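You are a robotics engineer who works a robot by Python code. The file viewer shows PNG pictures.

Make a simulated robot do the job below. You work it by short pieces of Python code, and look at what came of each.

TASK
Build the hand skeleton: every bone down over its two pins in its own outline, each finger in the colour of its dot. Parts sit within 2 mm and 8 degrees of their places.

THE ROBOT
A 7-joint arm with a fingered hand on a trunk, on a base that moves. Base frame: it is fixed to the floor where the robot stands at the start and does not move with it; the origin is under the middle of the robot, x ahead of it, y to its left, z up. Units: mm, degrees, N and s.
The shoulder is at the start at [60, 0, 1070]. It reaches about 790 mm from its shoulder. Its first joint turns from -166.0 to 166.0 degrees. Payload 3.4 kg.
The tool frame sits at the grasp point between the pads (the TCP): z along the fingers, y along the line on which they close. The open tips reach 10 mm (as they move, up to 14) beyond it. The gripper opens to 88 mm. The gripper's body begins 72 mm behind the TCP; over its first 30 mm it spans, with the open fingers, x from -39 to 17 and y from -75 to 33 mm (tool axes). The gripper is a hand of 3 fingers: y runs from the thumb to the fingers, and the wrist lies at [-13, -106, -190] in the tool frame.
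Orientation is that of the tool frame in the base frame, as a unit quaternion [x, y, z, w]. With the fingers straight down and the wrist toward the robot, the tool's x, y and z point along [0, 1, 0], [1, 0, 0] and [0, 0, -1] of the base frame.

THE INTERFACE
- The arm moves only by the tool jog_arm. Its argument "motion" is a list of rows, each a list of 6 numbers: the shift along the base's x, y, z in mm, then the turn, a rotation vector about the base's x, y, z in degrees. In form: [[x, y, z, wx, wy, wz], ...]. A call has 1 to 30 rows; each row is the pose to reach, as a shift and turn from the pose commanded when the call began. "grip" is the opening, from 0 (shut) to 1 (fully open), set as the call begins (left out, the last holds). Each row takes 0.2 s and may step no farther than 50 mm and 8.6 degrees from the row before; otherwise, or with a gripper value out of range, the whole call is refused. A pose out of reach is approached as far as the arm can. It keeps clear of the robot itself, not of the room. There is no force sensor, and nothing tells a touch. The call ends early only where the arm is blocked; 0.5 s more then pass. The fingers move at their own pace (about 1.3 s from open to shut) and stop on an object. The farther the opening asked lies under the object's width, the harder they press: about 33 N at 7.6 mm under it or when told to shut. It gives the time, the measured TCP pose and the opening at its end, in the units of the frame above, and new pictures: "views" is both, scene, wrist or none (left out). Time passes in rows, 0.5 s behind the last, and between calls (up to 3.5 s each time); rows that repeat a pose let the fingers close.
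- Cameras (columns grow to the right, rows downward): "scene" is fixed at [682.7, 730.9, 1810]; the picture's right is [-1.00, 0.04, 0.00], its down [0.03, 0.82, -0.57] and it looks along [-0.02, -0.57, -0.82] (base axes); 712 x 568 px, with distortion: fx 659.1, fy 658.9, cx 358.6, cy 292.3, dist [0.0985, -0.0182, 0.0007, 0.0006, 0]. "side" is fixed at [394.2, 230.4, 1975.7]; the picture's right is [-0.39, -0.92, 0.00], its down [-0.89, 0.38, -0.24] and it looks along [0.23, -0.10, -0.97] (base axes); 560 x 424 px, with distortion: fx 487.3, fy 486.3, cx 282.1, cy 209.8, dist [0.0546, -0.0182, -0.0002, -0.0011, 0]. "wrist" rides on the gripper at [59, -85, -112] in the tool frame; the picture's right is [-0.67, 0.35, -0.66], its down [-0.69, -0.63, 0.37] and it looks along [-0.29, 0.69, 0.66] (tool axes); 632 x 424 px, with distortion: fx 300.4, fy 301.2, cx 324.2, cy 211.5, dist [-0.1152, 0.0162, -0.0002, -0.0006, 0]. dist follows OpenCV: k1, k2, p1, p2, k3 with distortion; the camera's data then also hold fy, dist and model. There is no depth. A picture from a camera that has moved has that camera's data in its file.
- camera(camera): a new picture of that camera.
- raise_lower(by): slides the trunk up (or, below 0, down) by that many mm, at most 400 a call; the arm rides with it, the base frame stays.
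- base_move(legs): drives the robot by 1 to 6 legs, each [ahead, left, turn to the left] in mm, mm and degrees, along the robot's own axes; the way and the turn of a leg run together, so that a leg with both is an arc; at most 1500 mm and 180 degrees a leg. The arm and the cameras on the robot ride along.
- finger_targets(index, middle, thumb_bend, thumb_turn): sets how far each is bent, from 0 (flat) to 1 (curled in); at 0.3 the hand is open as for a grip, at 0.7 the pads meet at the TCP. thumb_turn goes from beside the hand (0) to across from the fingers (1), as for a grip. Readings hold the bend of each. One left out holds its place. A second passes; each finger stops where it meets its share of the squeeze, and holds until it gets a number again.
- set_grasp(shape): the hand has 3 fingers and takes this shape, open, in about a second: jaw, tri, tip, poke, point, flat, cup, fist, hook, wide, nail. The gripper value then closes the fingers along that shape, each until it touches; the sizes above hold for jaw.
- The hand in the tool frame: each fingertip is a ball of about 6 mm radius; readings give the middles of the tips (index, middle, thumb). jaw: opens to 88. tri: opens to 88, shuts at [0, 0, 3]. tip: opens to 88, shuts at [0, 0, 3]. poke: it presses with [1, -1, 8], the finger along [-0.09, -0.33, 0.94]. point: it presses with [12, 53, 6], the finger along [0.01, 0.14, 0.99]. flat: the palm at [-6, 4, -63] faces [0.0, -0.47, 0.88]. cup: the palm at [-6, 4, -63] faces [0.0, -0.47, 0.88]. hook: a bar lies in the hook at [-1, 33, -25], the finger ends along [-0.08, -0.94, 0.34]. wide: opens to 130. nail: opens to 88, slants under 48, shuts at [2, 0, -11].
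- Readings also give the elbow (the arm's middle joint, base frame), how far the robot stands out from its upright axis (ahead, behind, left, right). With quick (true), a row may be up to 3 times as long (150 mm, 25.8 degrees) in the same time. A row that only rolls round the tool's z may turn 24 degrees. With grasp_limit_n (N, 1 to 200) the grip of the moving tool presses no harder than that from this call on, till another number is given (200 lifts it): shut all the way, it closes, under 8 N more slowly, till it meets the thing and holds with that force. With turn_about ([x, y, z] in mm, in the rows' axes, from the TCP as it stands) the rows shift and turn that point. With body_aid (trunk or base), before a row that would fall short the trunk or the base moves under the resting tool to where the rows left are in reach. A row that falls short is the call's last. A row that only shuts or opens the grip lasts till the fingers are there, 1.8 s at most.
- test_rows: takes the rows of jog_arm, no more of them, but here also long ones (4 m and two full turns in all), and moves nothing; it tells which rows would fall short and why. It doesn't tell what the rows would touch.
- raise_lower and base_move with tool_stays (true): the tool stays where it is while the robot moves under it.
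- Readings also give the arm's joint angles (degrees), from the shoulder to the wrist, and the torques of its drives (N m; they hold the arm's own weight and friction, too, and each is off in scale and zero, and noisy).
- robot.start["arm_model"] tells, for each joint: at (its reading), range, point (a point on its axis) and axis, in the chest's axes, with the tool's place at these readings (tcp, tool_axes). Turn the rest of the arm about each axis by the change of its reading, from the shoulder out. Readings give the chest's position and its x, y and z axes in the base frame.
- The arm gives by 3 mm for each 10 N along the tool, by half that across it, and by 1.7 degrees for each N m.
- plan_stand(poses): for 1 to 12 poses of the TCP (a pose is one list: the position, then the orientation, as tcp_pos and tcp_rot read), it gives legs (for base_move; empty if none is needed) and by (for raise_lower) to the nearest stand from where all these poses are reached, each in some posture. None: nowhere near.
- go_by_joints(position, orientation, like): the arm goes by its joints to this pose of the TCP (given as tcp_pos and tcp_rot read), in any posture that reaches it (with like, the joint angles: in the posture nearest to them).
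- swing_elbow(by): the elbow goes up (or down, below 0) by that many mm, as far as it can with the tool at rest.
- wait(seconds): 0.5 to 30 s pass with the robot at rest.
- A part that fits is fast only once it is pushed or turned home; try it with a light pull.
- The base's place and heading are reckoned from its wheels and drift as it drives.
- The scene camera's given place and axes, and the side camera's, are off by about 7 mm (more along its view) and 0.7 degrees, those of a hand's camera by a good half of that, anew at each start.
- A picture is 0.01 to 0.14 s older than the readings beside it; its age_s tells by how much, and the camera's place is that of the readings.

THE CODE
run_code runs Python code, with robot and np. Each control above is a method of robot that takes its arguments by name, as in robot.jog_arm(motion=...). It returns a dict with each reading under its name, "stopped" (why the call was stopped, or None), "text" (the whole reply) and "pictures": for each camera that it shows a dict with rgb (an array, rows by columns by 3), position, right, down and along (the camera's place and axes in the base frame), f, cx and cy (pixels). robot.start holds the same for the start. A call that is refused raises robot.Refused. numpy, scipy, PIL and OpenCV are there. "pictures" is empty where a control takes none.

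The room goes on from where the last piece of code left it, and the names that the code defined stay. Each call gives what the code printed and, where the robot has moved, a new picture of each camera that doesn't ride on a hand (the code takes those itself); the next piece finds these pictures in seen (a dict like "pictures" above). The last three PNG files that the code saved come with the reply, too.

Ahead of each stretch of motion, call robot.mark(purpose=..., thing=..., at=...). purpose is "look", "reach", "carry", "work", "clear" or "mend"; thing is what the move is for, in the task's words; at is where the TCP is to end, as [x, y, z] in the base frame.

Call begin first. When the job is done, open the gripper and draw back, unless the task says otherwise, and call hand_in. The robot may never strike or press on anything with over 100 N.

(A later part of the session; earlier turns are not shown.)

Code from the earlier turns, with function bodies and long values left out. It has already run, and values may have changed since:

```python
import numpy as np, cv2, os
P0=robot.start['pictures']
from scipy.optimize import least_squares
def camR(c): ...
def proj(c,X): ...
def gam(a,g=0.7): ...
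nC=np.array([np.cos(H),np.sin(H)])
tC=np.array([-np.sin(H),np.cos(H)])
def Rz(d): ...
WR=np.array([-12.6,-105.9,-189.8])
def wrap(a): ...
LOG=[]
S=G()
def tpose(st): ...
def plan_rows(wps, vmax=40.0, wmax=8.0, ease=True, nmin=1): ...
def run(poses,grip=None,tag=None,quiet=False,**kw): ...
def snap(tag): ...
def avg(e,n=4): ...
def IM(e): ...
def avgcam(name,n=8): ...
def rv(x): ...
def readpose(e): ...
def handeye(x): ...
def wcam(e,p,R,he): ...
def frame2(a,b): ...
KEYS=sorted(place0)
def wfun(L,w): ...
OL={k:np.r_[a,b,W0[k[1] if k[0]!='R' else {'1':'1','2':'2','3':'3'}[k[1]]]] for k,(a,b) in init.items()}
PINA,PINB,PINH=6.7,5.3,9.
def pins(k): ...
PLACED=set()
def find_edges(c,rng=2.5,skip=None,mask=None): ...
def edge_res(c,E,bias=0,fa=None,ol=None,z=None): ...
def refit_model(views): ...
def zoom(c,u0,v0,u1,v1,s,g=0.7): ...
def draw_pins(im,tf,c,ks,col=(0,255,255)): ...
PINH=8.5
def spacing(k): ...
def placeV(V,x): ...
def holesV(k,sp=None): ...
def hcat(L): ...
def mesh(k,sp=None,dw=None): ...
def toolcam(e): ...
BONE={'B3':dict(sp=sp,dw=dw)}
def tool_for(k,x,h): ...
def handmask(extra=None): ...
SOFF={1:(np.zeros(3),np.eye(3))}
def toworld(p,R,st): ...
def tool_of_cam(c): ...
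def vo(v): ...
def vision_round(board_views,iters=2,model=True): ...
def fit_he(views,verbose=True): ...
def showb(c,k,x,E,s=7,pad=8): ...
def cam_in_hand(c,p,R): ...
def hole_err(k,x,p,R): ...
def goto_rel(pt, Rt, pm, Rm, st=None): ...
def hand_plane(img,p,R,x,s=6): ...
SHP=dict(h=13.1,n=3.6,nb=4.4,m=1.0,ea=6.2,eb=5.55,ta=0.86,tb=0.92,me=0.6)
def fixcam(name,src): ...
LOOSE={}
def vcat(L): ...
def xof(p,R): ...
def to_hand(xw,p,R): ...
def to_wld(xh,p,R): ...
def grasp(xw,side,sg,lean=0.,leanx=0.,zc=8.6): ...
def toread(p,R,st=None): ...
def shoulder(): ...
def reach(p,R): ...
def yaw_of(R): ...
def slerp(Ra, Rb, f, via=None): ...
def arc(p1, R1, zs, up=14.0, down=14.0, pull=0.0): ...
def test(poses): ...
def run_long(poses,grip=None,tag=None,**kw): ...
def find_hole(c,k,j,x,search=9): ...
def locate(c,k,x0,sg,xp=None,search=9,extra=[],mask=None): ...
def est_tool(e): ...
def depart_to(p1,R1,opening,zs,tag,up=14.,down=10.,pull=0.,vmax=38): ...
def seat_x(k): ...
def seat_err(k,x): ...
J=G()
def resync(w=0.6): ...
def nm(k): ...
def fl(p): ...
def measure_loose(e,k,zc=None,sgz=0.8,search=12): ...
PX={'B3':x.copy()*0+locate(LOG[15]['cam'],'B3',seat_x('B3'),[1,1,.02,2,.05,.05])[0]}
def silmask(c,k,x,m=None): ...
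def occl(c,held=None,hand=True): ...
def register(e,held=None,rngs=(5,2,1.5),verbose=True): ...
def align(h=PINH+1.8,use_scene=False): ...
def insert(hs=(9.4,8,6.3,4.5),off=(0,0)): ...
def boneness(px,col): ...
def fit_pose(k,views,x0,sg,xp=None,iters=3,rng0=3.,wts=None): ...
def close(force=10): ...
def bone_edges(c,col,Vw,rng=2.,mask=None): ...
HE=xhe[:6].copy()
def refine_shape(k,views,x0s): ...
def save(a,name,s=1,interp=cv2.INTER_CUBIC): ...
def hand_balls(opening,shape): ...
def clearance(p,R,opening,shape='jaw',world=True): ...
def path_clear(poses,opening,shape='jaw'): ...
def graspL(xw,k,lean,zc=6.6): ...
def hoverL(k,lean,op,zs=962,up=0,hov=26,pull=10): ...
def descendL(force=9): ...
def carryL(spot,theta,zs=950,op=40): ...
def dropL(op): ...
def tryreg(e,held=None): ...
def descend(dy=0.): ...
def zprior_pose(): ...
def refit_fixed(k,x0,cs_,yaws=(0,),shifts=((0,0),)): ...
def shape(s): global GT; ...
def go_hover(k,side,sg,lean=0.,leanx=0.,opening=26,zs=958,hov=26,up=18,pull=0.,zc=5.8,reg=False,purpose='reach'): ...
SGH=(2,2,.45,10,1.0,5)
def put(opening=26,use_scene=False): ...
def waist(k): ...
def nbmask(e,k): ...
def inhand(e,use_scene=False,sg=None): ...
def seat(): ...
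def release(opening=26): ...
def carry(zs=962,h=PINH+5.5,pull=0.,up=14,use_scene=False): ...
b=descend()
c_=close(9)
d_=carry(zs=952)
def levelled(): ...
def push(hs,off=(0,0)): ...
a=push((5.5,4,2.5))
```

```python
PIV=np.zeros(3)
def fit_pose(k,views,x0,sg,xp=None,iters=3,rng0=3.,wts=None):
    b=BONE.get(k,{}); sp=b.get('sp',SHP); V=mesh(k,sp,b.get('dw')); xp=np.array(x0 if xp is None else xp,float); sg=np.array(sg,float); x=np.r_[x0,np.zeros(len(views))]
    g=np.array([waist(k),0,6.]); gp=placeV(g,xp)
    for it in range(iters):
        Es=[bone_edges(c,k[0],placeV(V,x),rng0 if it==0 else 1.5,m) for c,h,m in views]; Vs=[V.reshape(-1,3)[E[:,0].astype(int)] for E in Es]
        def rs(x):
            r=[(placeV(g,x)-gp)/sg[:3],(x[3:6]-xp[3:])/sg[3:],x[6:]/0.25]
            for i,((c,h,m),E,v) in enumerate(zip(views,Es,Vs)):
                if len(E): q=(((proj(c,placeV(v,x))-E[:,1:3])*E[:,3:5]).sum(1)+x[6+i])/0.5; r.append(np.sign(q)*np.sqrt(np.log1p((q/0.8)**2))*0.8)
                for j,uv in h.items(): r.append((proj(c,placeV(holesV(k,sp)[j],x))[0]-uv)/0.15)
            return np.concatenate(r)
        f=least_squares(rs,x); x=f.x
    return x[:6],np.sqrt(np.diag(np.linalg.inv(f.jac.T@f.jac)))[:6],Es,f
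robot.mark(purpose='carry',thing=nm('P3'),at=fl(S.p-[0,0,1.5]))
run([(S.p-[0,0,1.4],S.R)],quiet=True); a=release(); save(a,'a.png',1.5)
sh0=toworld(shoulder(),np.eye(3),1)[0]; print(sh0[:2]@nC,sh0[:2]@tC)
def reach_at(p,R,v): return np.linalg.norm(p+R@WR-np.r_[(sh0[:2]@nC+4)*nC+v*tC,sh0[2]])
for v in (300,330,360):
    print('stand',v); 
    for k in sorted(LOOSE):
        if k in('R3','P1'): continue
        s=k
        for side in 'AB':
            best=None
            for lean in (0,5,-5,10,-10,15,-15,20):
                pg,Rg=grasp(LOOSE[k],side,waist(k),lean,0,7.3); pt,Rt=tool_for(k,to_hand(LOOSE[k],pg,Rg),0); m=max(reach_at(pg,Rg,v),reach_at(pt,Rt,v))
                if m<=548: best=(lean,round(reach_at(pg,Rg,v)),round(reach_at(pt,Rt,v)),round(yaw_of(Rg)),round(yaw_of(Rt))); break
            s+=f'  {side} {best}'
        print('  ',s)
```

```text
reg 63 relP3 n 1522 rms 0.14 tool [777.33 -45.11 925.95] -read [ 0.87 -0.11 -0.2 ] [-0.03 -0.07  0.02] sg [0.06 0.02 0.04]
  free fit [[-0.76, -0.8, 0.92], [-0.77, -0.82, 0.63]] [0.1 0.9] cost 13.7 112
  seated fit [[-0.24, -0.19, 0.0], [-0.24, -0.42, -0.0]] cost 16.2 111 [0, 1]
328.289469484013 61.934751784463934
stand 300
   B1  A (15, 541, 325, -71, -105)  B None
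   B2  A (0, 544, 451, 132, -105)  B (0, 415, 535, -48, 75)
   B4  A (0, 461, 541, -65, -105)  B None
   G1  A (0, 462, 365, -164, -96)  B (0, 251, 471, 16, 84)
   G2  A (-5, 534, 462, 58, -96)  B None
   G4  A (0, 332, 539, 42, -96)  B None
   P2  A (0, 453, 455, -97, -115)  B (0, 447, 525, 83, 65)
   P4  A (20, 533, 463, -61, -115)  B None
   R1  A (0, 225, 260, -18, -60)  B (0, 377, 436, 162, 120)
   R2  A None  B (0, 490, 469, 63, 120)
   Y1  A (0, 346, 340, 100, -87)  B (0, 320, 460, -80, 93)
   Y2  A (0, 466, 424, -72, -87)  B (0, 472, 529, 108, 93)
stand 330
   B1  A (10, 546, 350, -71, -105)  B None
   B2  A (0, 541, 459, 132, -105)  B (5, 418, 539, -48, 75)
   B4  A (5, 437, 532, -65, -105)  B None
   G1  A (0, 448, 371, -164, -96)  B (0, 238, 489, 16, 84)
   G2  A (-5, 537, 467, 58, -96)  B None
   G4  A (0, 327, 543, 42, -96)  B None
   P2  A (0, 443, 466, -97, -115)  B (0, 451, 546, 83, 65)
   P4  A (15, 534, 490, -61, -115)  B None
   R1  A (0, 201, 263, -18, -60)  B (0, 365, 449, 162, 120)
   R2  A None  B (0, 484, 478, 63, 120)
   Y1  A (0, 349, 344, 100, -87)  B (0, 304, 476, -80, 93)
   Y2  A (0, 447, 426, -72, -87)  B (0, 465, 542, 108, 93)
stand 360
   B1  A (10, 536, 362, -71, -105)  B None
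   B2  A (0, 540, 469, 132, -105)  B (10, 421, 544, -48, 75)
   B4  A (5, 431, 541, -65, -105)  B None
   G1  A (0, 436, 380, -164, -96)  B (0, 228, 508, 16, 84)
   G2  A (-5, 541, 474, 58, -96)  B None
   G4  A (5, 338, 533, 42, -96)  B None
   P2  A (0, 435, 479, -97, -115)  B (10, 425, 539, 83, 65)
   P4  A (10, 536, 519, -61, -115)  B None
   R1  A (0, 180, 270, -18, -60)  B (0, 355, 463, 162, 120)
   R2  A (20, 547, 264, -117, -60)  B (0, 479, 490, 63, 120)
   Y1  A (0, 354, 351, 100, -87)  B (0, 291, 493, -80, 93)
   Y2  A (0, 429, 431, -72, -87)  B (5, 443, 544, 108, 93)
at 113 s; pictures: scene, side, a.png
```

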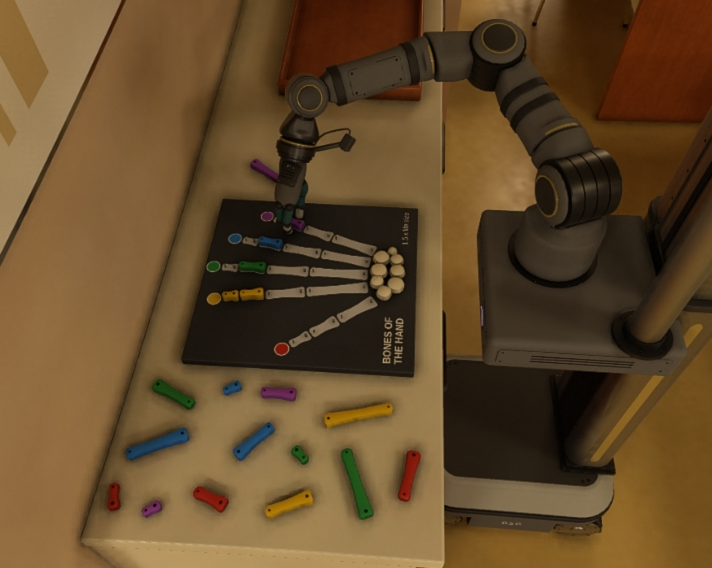

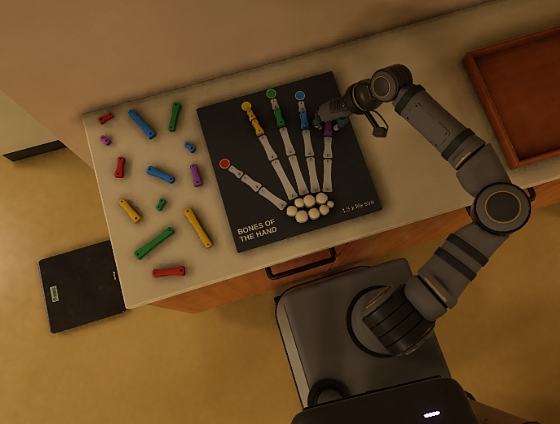

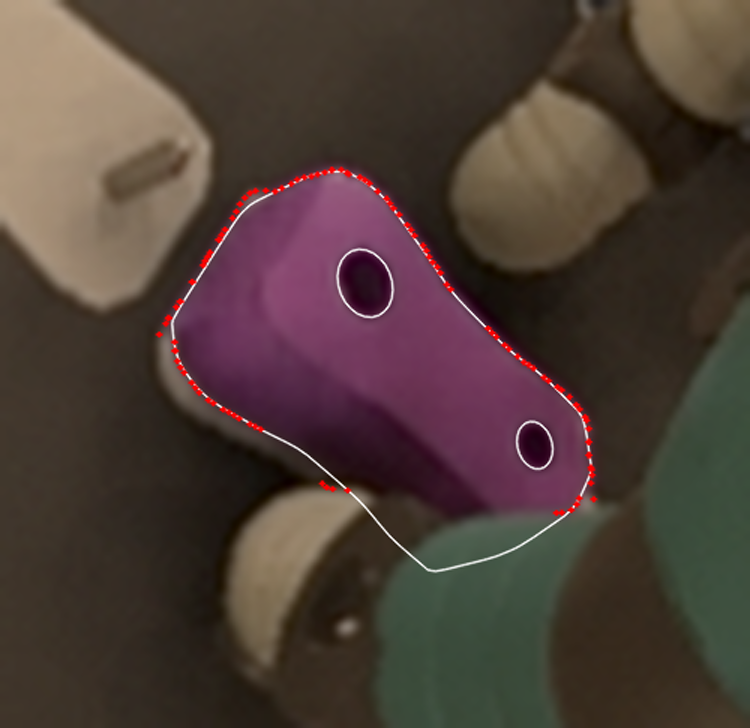

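```python
robot.mark(purpose='clear',thing=nm('P3'),at=fl(S.p+[0,0,42]))
run(plan_rows([(S.p+[0,0,18],S.R),(S.p+[-8,5,42],Rz(-10)@S.R)],vmax=20),quiet=True)
robot.mark(purpose='reach',thing=nm('G4'),at=[760,376,910])
r=robot.base_move(legs=[[3.,278.,0.]]); S.r=r; print(r['text']); S.p,S.R=tpose(r); stand=2; SOFF[2]=SOFF[1]
e=snap('s2'); avg(e,3); save(gam(IM(e)),'a.png',2)
try: register(e,rngs=(8,4,2,1.5))
except Exception as ex: print('no reg',repr(ex))
```

```text
clock: 116.2
tcp_pos: [796.2, 236.5, 969.7]
tcp_rot: [0.296, 0.955, -0.002, 0.002]
opening: 26.8
shape: tip
bend: [0.58, 0.94, 0.57, 1.0]
fingertips: [[0.3, 19.4, 2.5], [-6.7, -2.7, -39.8], [0.4, -18.6, 2.2]]
joint angles: [72.7, 66.8, 88.2, 97.5, -41.8, 57.2, -45.9]
joint torques: [0.64, -9.38, 6.07, -2.26, 0.3, -0.36, 0.0]
elbow: [445.1, 74.4, 1172.1]
trunk travel left (down, up): [-544.0, 46.0]
robot x, y, heading: [298.1, 307.7, -5.2]
stands out: [536.0, 266.0, 258.0, 291.0]
chest position: [299.1, 308.6, 1070.6]
chest axes: [[0.9956, -0.0935, 0.0002], [0.0935, 0.9956, -0.0003], [-0.0002, 0.0003, 1.0]]
 reg 64 s2 n 196 rms 0.14 tool [800.99 235.4  968.39] -read [ 1.02  1.06 -0.69] [ 0.24 -0.69 -0.18] sg [0.38 0.43 0.33]
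at 116 s; pictures: scene, side, a.png
```

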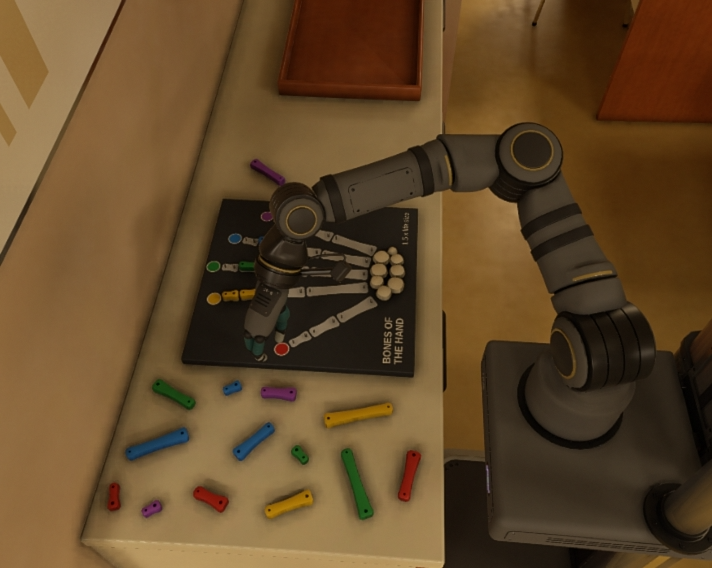

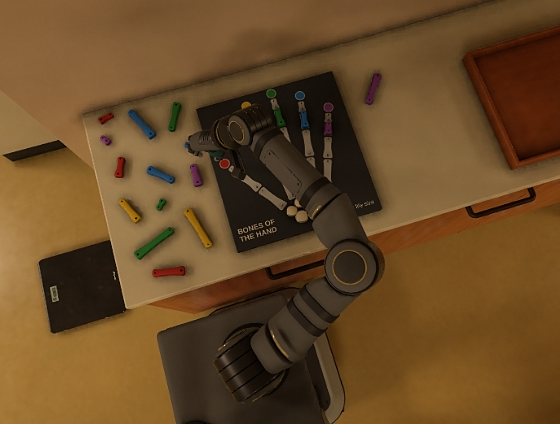

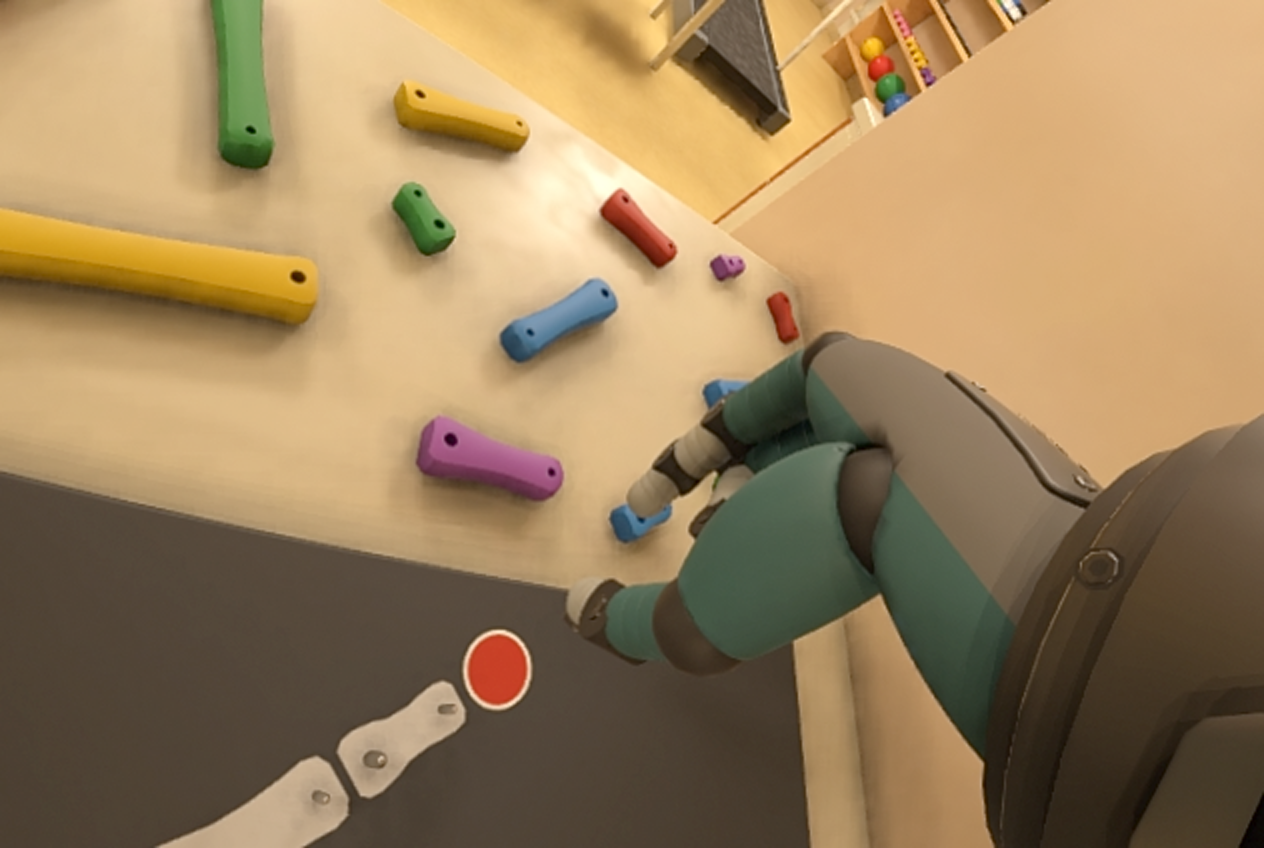

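```python
def hole_marks(c,mask,skip=None,search=3):
    out=[]
    for src,sg in((PX,0.5),(LOOSE,1.0)):
        for k,x in src.items():
            if k==skip: continue
            for j in(0,1):
                P=placeV(holesV(k)[j],x); Y=(P-c['position'])@camR(c).T
                if Y[2]<30 or np.hypot(Y[0],Y[1])>1.4*Y[2] or np.linalg.norm(Y)>330 or (c['position'][2]-P[2])/np.linalg.norm(Y)<0.42: continue
                uv=proj(c,P)[0]
                if not(10<uv[0]<621 and 10<uv[1]<413) or mask[int(uv[1]),int(uv[0])]: continue
                h=find_hole(c,k,j,x,search)
                if h is not None: out.append((k,P,h,sg*max(0.6,150/np.linalg.norm(Y))))
    return out
def register(e,held=None,rngs=(5,2,1.5),verbose=True,sp=1.5):
    c0=wcam(e,*toworld(*readpose(e),e['stand']),HE); c=c0; x=np.zeros(7); cp,_=handeye(HE); p0,R0=tool_of_cam(c0)
    def cam(x): return wcam(e,p0+x[:3],rv(x[3:6])@R0,HE)
    for rg in rngs:
        E=find_edges(c,rg,skip=set(),mask=occl(c,held)); Hm=hole_marks(c,handmask(),J.k if held else None,rg+1)
        def rs(x):
            cc=cam(x); r=[x[:3]/np.array([sp,sp,0.8]),x[3:6]/0.13,x[6:]/0.1]
            if E: q=edge_res(cc,E,x[6])/0.35; r.append(np.sign(q)*np.sqrt(np.log1p(q**2)))
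            for k,P,h,sg in Hm: q=(proj(cc,P)[0]-h)/sg; r.append(np.sign(q)*np.sqrt(np.log1p((q/2)**2))*2)
            return np.concatenate(r)
        f=least_squares(rs,x); x=f.x; c=cam(x)
    sg=np.sqrt(np.diag(np.linalg.inv(f.jac.T@f.jac))); r=edge_res(c,E,x[6]) if E else np.zeros(0); s_=1.48*np.median(np.abs(r)) if len(r) else 0
    if verbose: print(' reg',e['i'],e['tag'],'n',len(r),'holes',len(Hm),'rms %.2f'%s_,'-read',x[:3].round(2),x[3:6].round(2),'sg',sg[:3].round(2))
    assert sg[:3].max()<0.45 and s_<0.5 and np.linalg.norm(x[:3])<7
    e['cam']=c; e['E']=E; e['bias']=x[6]; e['tool']=tool_of_cam(c); e['sg']=sg; return e['tool']
for i in (25,31,51,59): o=LOG[i]; register(o,None,verbose=True) if i==31 else None
register(LOG[64],rngs=(6,3,1.5),sp=4)
pin_old={k:pins(k) for k in KEYS}
BVS=['scene','side',0,1,3,9,19,25,31,51,59]
for it in range(2):
    refit_model([(vo(v)['cam'],vo(v)['E'],vo(v)['bias'],1) for v in BVS+[64]]); vision_round(BVS,1,model=False)
print({k:float(np.abs(pins(k)-pin_old[k]).max().round(2)) for k in KEYS})
register(LOG[64],rngs=(6,3,1.5),sp=4)
xhe,so_=fit_he([0,1,3,5,9,10,12,15,19,20,25,26,29,31,32,33,35,37,40,45,51,53,56,59,61,64],verbose=False); HE=xhe[:6].copy(); SOFF.update(so_)
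def neigh(p,R,opening,skip):
    B=hand_balls(opening,J.shape)[[0,1,2,4,5,-1,-2]]; C=B[:,:3]@R.T+p; best=(99,None,None)
    for src in(PX,LOOSE):
        for k,x in src.items():
            if k==skip: continue
            V=placeV(mesh(k)[::4,::6].reshape(-1,3),x); d=np.linalg.norm(V[:,None]-C,axis=2).min(0)-B[:,3]
            if d.min()<best[0]: best=(round(float(d.min()),1),k,int(d.argmin()))
    return best
PLAN=[('G4','A',3),('B4','A',5),('P4','A',14),('P2','A',0),('Y2','A',0),('B1','A',10),('R1','A',0),('B2','B',6),('G1','B',0),('R2','B',0),('G2','A',-5),('Y1','B',0)]
for k,side,lean in PLAN:
    pg,Rg=grasp(LOOSE[k],side,waist(k),lean,0,7.3); pt,Rt=tool_for(k,to_hand(LOOSE[k],pg,Rg),0)
    print(k,round(reach(pg,Rg)),round(reach(pt,Rt)),clearance(pg,Rg,26,'tip'),clearance(pt,Rt,26,'tip'),neigh(pg,Rg,26,k))
c=LOG[64]['cam']; im,tf=zoom(c,130,300,280,424,7); draw_pins(im,tf,c,['R2','R3']); save(im,'a.png')
```

```text
reg 31 tipshape n 1296 holes 6 rms 0.17 -read [ 0.16  0.96 -0.75] [ 0.12 -0.03 -0.  ] sg [0.02 0.02 0.04]
 reg 64 s2 n 196 holes 8 rms 0.18 -read [ 1.34  1.22 -0.46] [ 0.07 -0.12 -0.26] sg [0.11 0.09 0.16]
{'scene': np.float64(0.13), 'side': np.float64(0.11), 0: np.float64(0.1), 1: np.float64(0.1), 3: np.float64(0.12), 9: np.float64(0.19), 19: np.float64(0.18), 25: np.float64(0.15), 31: np.float64(0.14), 51: np.float64(0.19), 59: np.float64(0.13)}
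{'scene': np.float64(0.13), 'side': np.float64(0.1), 0: np.float64(0.1), 1: np.float64(0.1), 3: np.float64(0.12), 9: np.float64(0.2), 19: np.float64(0.17), 25: np.float64(0.15), 31: np.float64(0.14), 51: np.float64(0.19), 59: np.float64(0.13)}
{'B1': 0.05, 'B2': 0.06, 'B3': 0.02, 'B4': 0.02, 'G1': 0.07, 'G2': 0.02, 'G3': 0.02, 'G4': 0.03, 'P1': 0.07, 'P2': 0.03, 'P3': 0.04, 'P4': 0.05, 'R1': 0.14, 'R2': 0.07, 'R3': 0.06, 'Y1': 0.19, 'Y2': 0.04, 'Y3': 0.04, 'Y4': 0.05}
 reg 64 s2 n 192 holes 8 rms 0.14 -read [ 1.32  1.21 -0.46] [ 0.07 -0.11 -0.25] sg [0.11 0.09 0.16]
he [ 3.915 -3.644 -9.486 -0.16   0.382  0.661] [0.164 0.18  0.393 0.049 0.028 0.045] 
z,scale [-0.341 -0.001] [0.435 0.001] stands [-3.12  -0.642 -0.329  2.045 -2.214 -0.487  2.218 -1.161 -0.729]
G4 332 534 (223.5, 9, 990.0) (30.2, 13, 1005.0) (26.0, 'Y1', 4)
B4 433 534 (123.3, 2, 989.0) (46.8, 13, 1005.0) (29.7, 'P2', 4)
P4 531 496 (51.1, 2, 985.0) (99.7, 13, 1001.0) (22.3, 'R3', 0)
P2 439 470 (134.3, 13, 990.0) (139.8, 13, 1006.0) (19.0, 'B2', 4)
Y2 439 426 (210.6, 13, 990.0) (134.4, 13, 1006.0) (33.7, 'G4', 6)
B1 541 353 (36.0, 13, 987.0) (223.8, 13, 1003.0) (37.7, 'G2', 6)
R1 192 264 (380.1, 2, 990.0) (296.2, 3, 1006.0) (33.2, 'G1', 1)
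B2 416 542 (161.9, 3, 990.0) (192.9, 9, 1006.0) (29.8, 'G4', 4)
G1 233 495 (306.7, 8, 990.0) (220.6, 12, 1006.0) (30.3, 'Y2', 2)
R2 481 481 (109.5, 9, 990.0) (155.1, 12, 1006.0) (31.6, 'B2', 4)
G2 537 468 (35.4, 9, 990.0) (108.7, 13, 1006.0) (29.1, 'B1', 1)
Y1 298 481 (290.7, 13, 990.0) (209.1, 12, 1006.0) (32.0, 'G1', 4)
at 116 s; pictures: a.png
```

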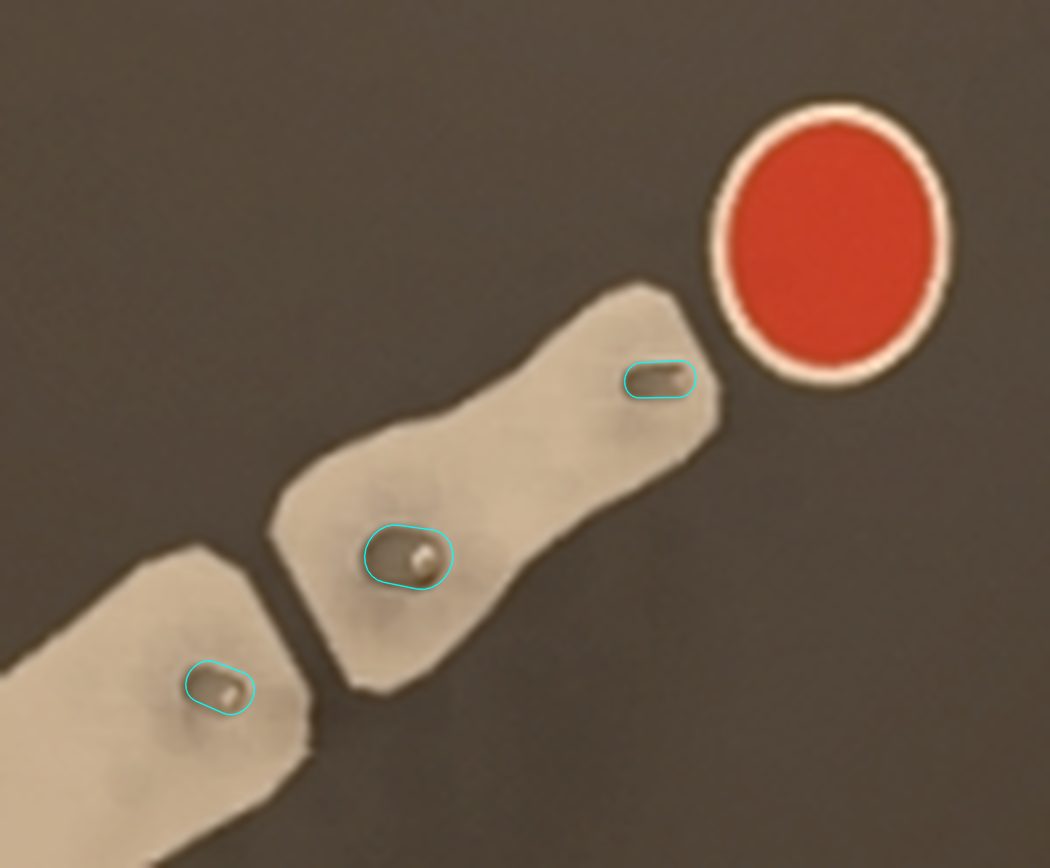

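```python
def descend(dy=0.):
    k=J.k; p,R=est_tool(J.eh); xw=to_wld(J.xhov,p,R); xw[4:]=0; xw[2]=LOOSE[k][2]
    pg,Rg=grasp(xw,J.side,J.sg,J.lean,J.leanx,J.zc); pg=pg+Rg[:,1]*dy
    pc,Rc=goto_rel(pg,Rg,p,R); e=run([(pc+[0,0,h],Rc) for h in(17,8,2.5,0)],tag='down'+k,quiet=True); avg(e,3); J.ed=e
    assert not S.r['stopped']
    if J.reg: tryreg(e)
    J.xdown,E,J.hs_d,t=measure_loose(e,k,sgz=.5); d=J.xdown-J.xh0; d[3]=wrap(d[3]); print('  off plan',d.round(2))
    assert np.abs(d[:2]).max()<3.5 and -2.2<d[2]<3 and abs(d[3])<5, 'off plan'
    return showb(t,k,J.xdown,E,5,22)
def fetch(k,side,lean=0.,sg=None,zs=958,zs2=958,pull=0.,pull2=0.,opening=26,use_scene=False,up=18):
    a=go_hover(k,side,waist(k) if sg is None else sg,lean=lean,zc=7.3,zs=zs,pull=pull,opening=opening,up=up)
    d=J.xhov-to_hand(LOOSE[k],*est_tool(J.eh)); assert np.abs(d[:2]).max()<5 and J.hs_h,'bone not where expected'
    b=descend(); c_=close(9); assert S.r['opening']>4
    d_=carry(zs=zs2,pull=pull2,use_scene=use_scene); return hcat([b,c_,d_])
a=fetch('G4','A',3,up=0,zs=965,pull2=20); save(a,'a.png'); save(gam(IM(J.e)),'b.png',1.5)
```

```text
G4 yaw 42 reach 332 place reach 534 (223.5, 9, 990.0)
t 118.0 tcp [756.  379.4 936.1] err [ 2.664  0.888 -0.238] rot [ 0.11 -0.16 -0.04] open 26.8 q [65.9, 47.2, 82.7, 122.1, -45.0, 27.1, -8.7] trunk [-544.0, 46.0]
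 loose G4 in hand [ -9.1    4.2  -35.16  -0.14   0.05   2.87] d [ 0.8   0.56 -0.18 -0.16 -0.08 -0.05] holes [1] n 80 cost 8.5
 loose G4 in hand [-9.9  -1.81 -9.08  0.09 -0.43  3.15] d [ 0.54 -0.67 -0.83  0.04 -0.21 -0.13] holes [0, 1] n 117 cost 21.3
  off plan [-0.78 -2.81  0.35  0.09 -0.43  0.15]
 grip 7.1 [0.67, 0.95, 0.66, 1.0] [[1.4, 8.9, 2.8], [-6.6, -3.5, -42.7], [0.2, -11.8, 2.4]] 
  x [-10.06   0.79  -8.59   2.22  -0.42   2.89] d [-0.35  2.12 -0.05  1.91 -0.17 -0.37] [1] 71 cost 4.5
G4 place yaw -98 reach 541
t 125.8 tcp [885.3  45.5 939.8] err [0.857 0.347 0.583] rot [ 0.24  0.13 -0.15] open 5.6 q [20.7, 57.1, 20.9, 51.6, -56.0, 74.0, 100.0] trunk [-544.0, 46.0]
 reg 68 overG4 n 568 holes 2 rms 0.19 -read [ 0.8   0.51 -0.19] [ 0.11 -0.01  0.12] sg [0.05 0.04 0.09]
  held [-9.87  0.56 -8.52  1.87 -0.24  3.06] [0.29 0.37 0.48 0.96 0.76 1.02] [57] cost 8.0 open 5.6 hole moved {1: [-0.08, -0.96]}
  err [[1.03, 1.35, 14.77], [1.03, 1.25, 14.67]]
at 126 s; pictures: scene, side, a.png, b.png
```

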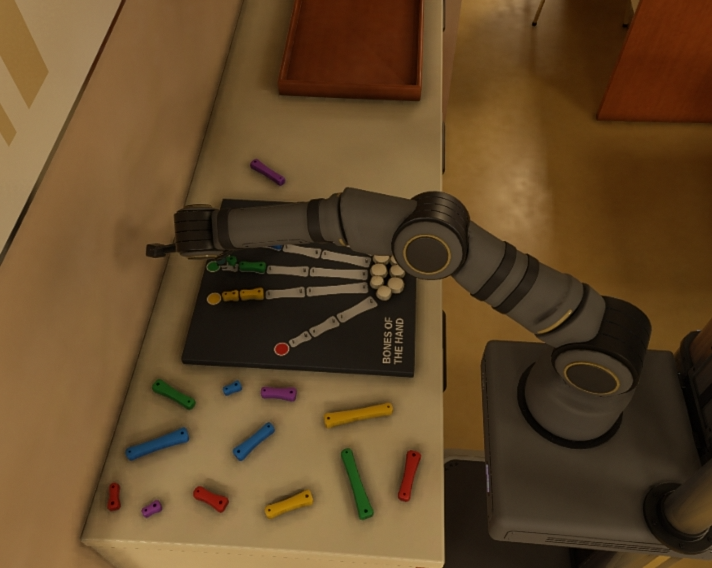

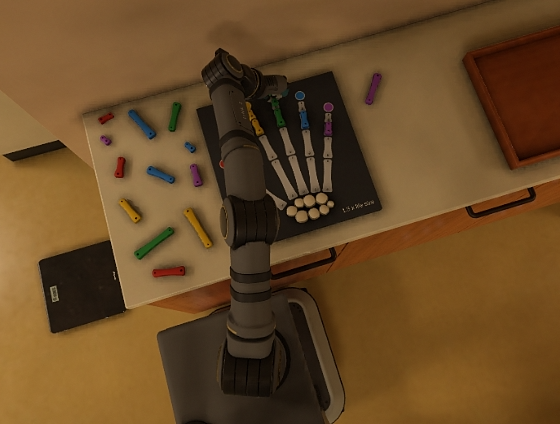

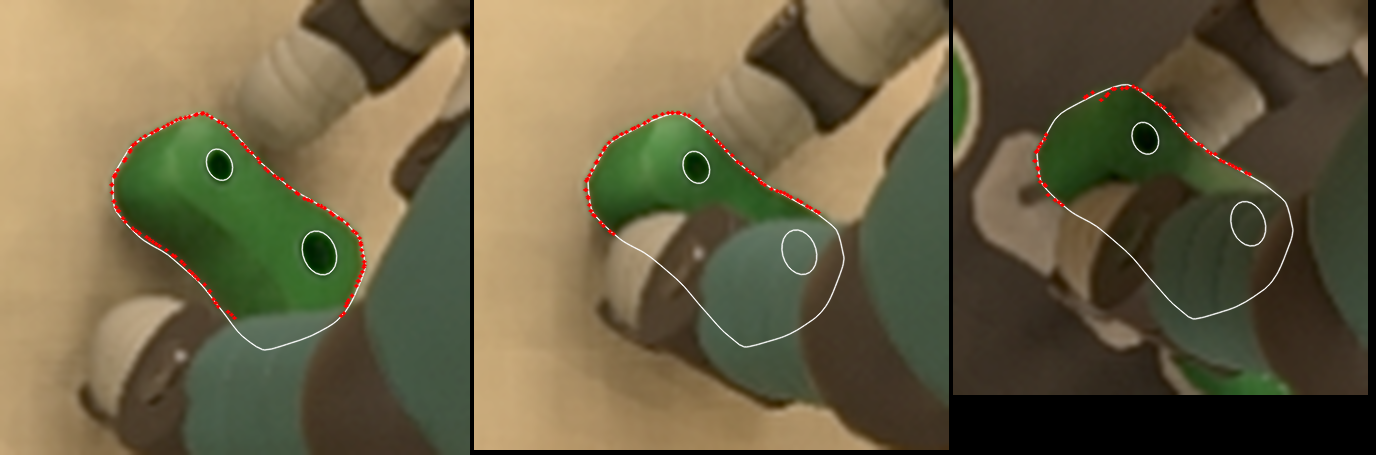

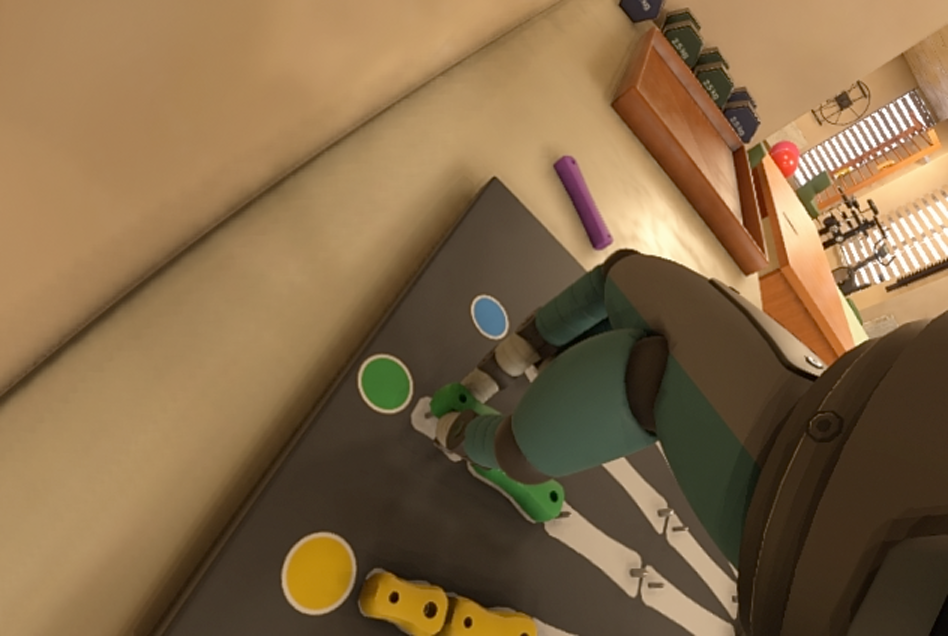

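```python
def put(opening=26,use_scene=False):
    ims=[]; assert S.r['opening']>2.5 and J.n>25
    ims.append(align(use_scene=use_scene))
    if np.abs(J.err[:,:2]).max()>1.6 or J.err[:,2].min()<PINH+0.2: print('second align'); ims.append(align(h=PINH+1.6,use_scene=use_scene))
    h=J.err[:,2].mean(); big=np.abs(J.err[:,:2]).max()>0.8
    ims.append(insert(hs=((max(min(h,10),9.6),) if big else ())+(9.4,8,6.3,4.5))); J.hcmd=4.5
    if not J.ok and J.err[:,2].max()<7.6 and np.abs(J.err[:,:2]).max()<1.5 and S.r['opening']>2.5: ims.append(push((5.5,4,2.5)))
    if J.ok: ims.append(seat())
    if J.ok: ims.append(release(opening))
    else: print('NOT SEATED')
    return hcat(ims[-4:])
save(put(),'a.png')
```

```text
reg 69 alignG4 n 521 holes 2 rms 0.17 -read [-0.28  1.72  0.99] [ 0.07 -0.07  0.05] sg [0.04 0.03 0.09]
  held [-9.85  0.65 -8.47  1.59 -0.13  3.18] [0.29 0.37 0.48 0.93 0.75 1.02] [48] cost 3.5 open 5.6 hole moved {1: [-0.02, -0.06]}
  err [[-0.47, 0.04, 10.31], [-0.47, -0.0, 10.33]]
 reg 70 insG4 n 449 holes 2 rms 0.19 -read [1.17 0.38 0.03] [ 0.09 -0.07  0.13] sg [0.05 0.03 0.08]
  tool would give [[0.05, -0.27, 4.42], [0.05, -0.31, 4.44]] torq [1.47, -13.96, 0.36, -5.16, -0.67, -0.13, 0.04]
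  held [-9.7   1.56 -8.26 -0.59 -0.05  4.52] [0.25 0.38 0.47 0.96 0.75 0.85] [50] cost 3.9 open 5.6 hole moved {1: [-0.93, -0.01]}
  err [[0.21, 0.63, 4.64], [0.19, 0.02, 4.31]]
 reg 71 seatG4 n 385 holes 2 rms 0.22 -read [-0.13  0.46 -0.23] [ 0.08 -0.05  0.07] sg [0.04 0.03 0.08]
  held [-9.55  2.13 -8.15 -2.43 -0.55  5.47] [0.27 0.39 0.48 1.02 0.76 0.98] [46] cost 3.3 open 5.6 hole moved {1: [-0.77, -0.06]}
  err [[-0.17, 0.43, 0.79], [-0.18, -0.04, 0.59]]
 reg 72 relG4 n 379 holes 2 rms 0.21 -read [-0.13  0.41 -0.22] [ 0.11 -0.05  0.13] sg [0.04 0.03 0.08]
  free fit [[-0.25, -0.55, -0.16], [-0.25, -0.39, -0.21]] [-0.8  0.2] cost 7.5 89
  seated fit [[-0.16, -0.32, -0.0], [-0.16, -0.15, -0.0]] cost 7.4 89 [0, 1]
at 130 s; pictures: scene, side, a.png
```

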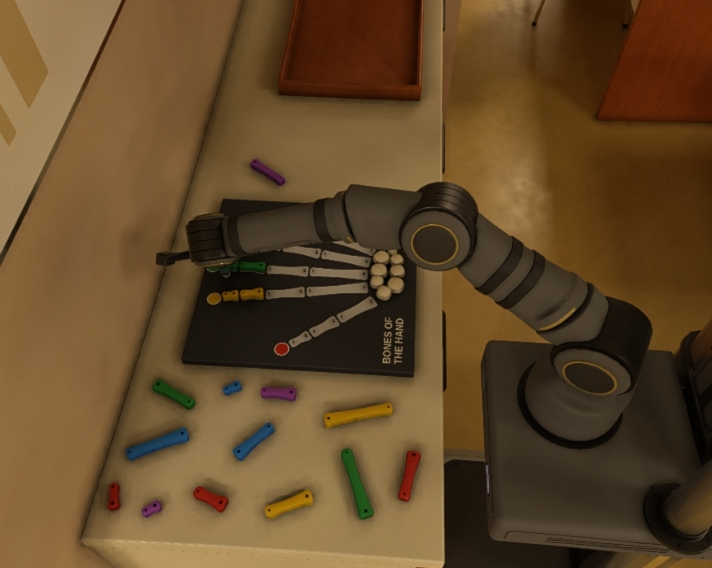

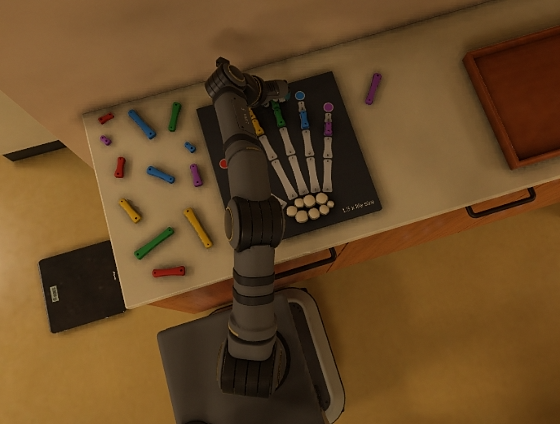

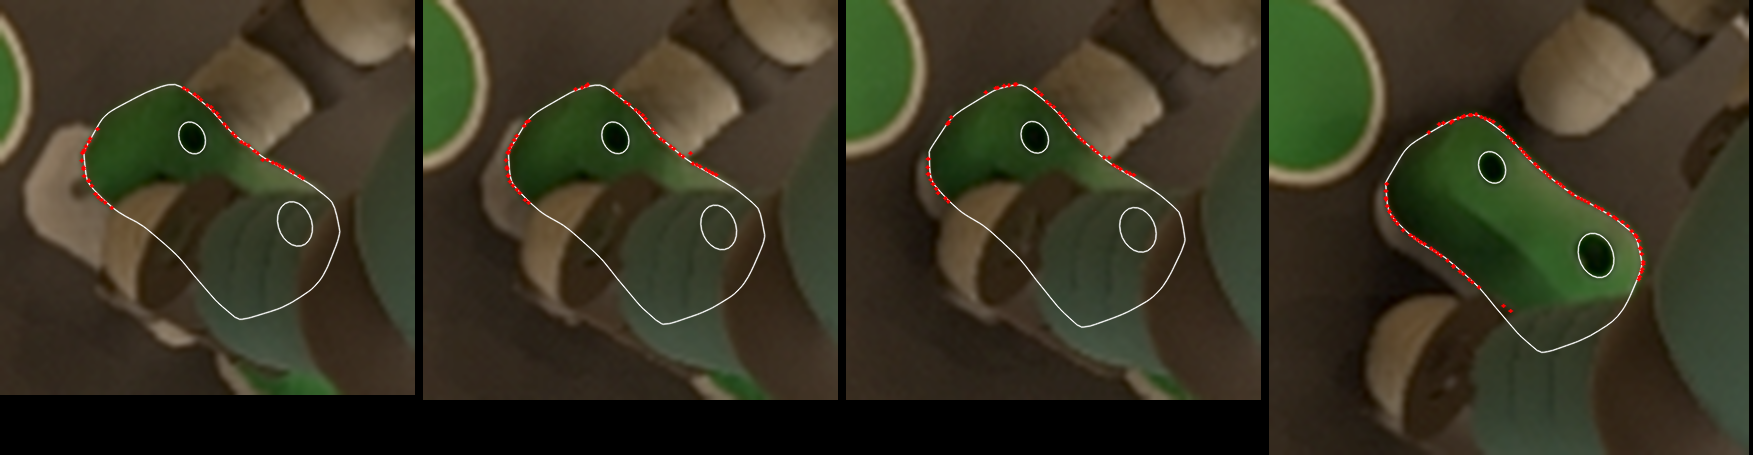

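```python
def seat():
    k=J.k; pm,Rm=J.e['tool']; d,n=frame2(*pins(k)); er=np.clip(J.err[:,:2].mean(0),-.6,.6); h0=hole_err(k,levelled(),pm,Rm)[:,2].mean()
    o=-np.r_[er[0]*d+er[1]*n,0]; W=[goto_rel(pm+o+[0,0,h-h0],Rm,pm,Rm) for h in((h0*0.5,0.8,0.1) if h0>3 else (0.1,))]
    e=run(W,tag='seat'+k,quiet=True); avg(e,2); register(e,(k,J.xh)); J.e=e; im=inhand(e)
    J.ok=J.err[:,2].max()<2.6 and np.abs(J.err[:,:2]).max()<1.8
    return im
HV=[0,1,3,5,9,10,12,15,19,20,25,26,29,31,32,33,35,37,40,45,51,53,56,59,61,64,68,69,70,71]
xhe,so_=fit_he(HV,verbose=False); HE=xhe[:6].copy(); SOFF.update(so_)
a=fetch('B4','A',6); save(a,'a.png'); save(put(),'b.png')
```

```text
he [ 3.963 -3.652 -9.579 -0.131  0.387  0.642] [0.156 0.168 0.391 0.045 0.027 0.043] 
z,scale [-0.349 -0.001] [0.43  0.001] stands [-3.208 -0.452 -0.301  2.048 -2.221 -0.458  2.627 -0.831 -0.619]
B4 yaw -65 reach 430 place reach 530 (123.8, 2, 989.0)
t 132.4 tcp [862.2 271.9 933.9] err [ 0.812  3.188 -2.435] rot [-0.12  0.21  0.01] open 26.5 q [12.5, 34.2, 31.2, 95.6, -65.8, 56.3, 113.0] trunk [-544.0, 46.0]
 loose B4 in hand [-13.12  -1.18 -32.39   0.61  -0.14   5.63] d [ 1.06 -0.09 -0.24  0.65 -0.1  -0.09] holes [1] n 88 cost 9.9
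 loose B4 in hand [ -8.45   1.99 -12.15  -0.1   -0.64   5.87] d [ 0.64  0.27 -0.16  0.51 -0.19 -0.08] holes [0, 1] n 104 cost 18.0
  off plan [ 1.    0.99 -3.21 -0.1  -0.64 -0.13]
Traceback (most recent call last):
  File "code83", line 10, in <module>
    a=fetch('B4','A',6); save(a,'a.png'); save(put(),'b.png')
  File "code81", line 14, in fetch
    b=descend(); c_=close(9); assert S.r['opening']>4
  File "code81", line 9, in descend
    assert np.abs(d[:2]).max()<3.5 and -2.2<d[2]<3 and abs(d[3])<5, 'off plan'
           ^^^^^^^^^^^^^^^^^^^^^^^^^^^^^^^^^^^^^^^^^^^^^^^^^^^^^^^
AssertionError: off plan
at 134 s; pictures: scene, side
```

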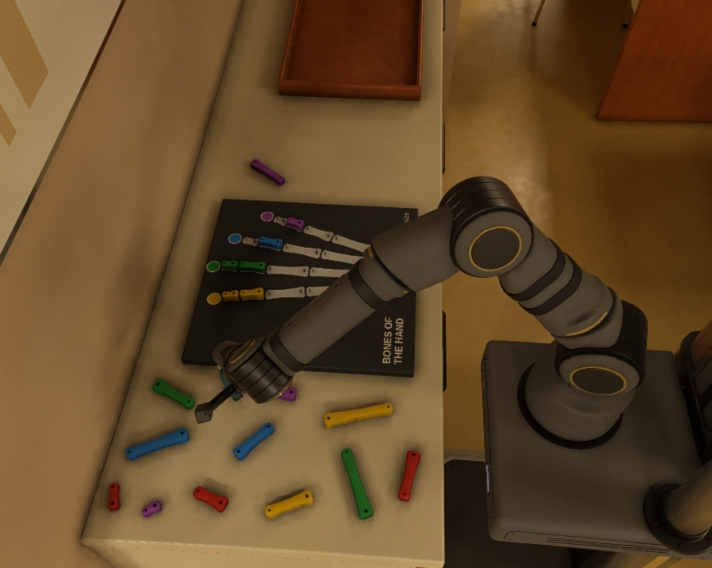

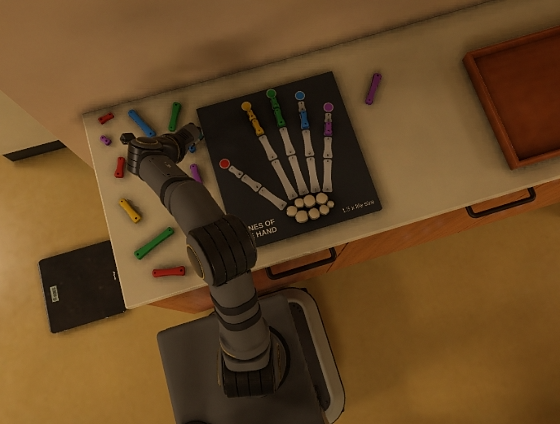

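```python
for e in(J.eh,J.ed): print(e['st']['tcp_pos'],readpose(e)[0],e['cmd'][0],e['st']['joint torques'],e['st']['trunk travel left (down, up)'],e['st']['chest position'])
for e in(J.eh,J.ed): tryreg(e); print(e.get('tool',[None])[0])
save(gam(IM(J.ed)),'a.png',2)
```

```text
[862.2, 271.9, 933.9] [862.686 271.644 933.855] [861.388 268.712 936.335] [0.49, -10.36, 1.35, -4.46, -0.44, -0.08, 0.0] [-544.0, 46.0] [299.3, 308.9, 1070.8]
[861.1, 267.7, 913.5] [861.116 267.778 913.309] [861.064 266.259 912.816] [0.85, -10.71, 1.4, -4.33, -0.43, -0.07, 0.03] [-544.0, 46.0] [299.3, 308.8, 1070.8]
 reg 73 hovB4 n 152 holes 5 rms 0.11 -read [-0.94 -0.11  0.52] [-0.   -0.04  0.03] sg [0.16 0.14 0.16]
[866.769 270.014 934.029]
 reg 74 downB4 n 74 holes 4 rms 0.11 -read [-0.37 -0.54 -0.32] [ 0.02  0.04 -0.02] sg [0.16 0.18 0.19]
[865.722 265.736 912.639]
at 134 s; pictures: a.png
```

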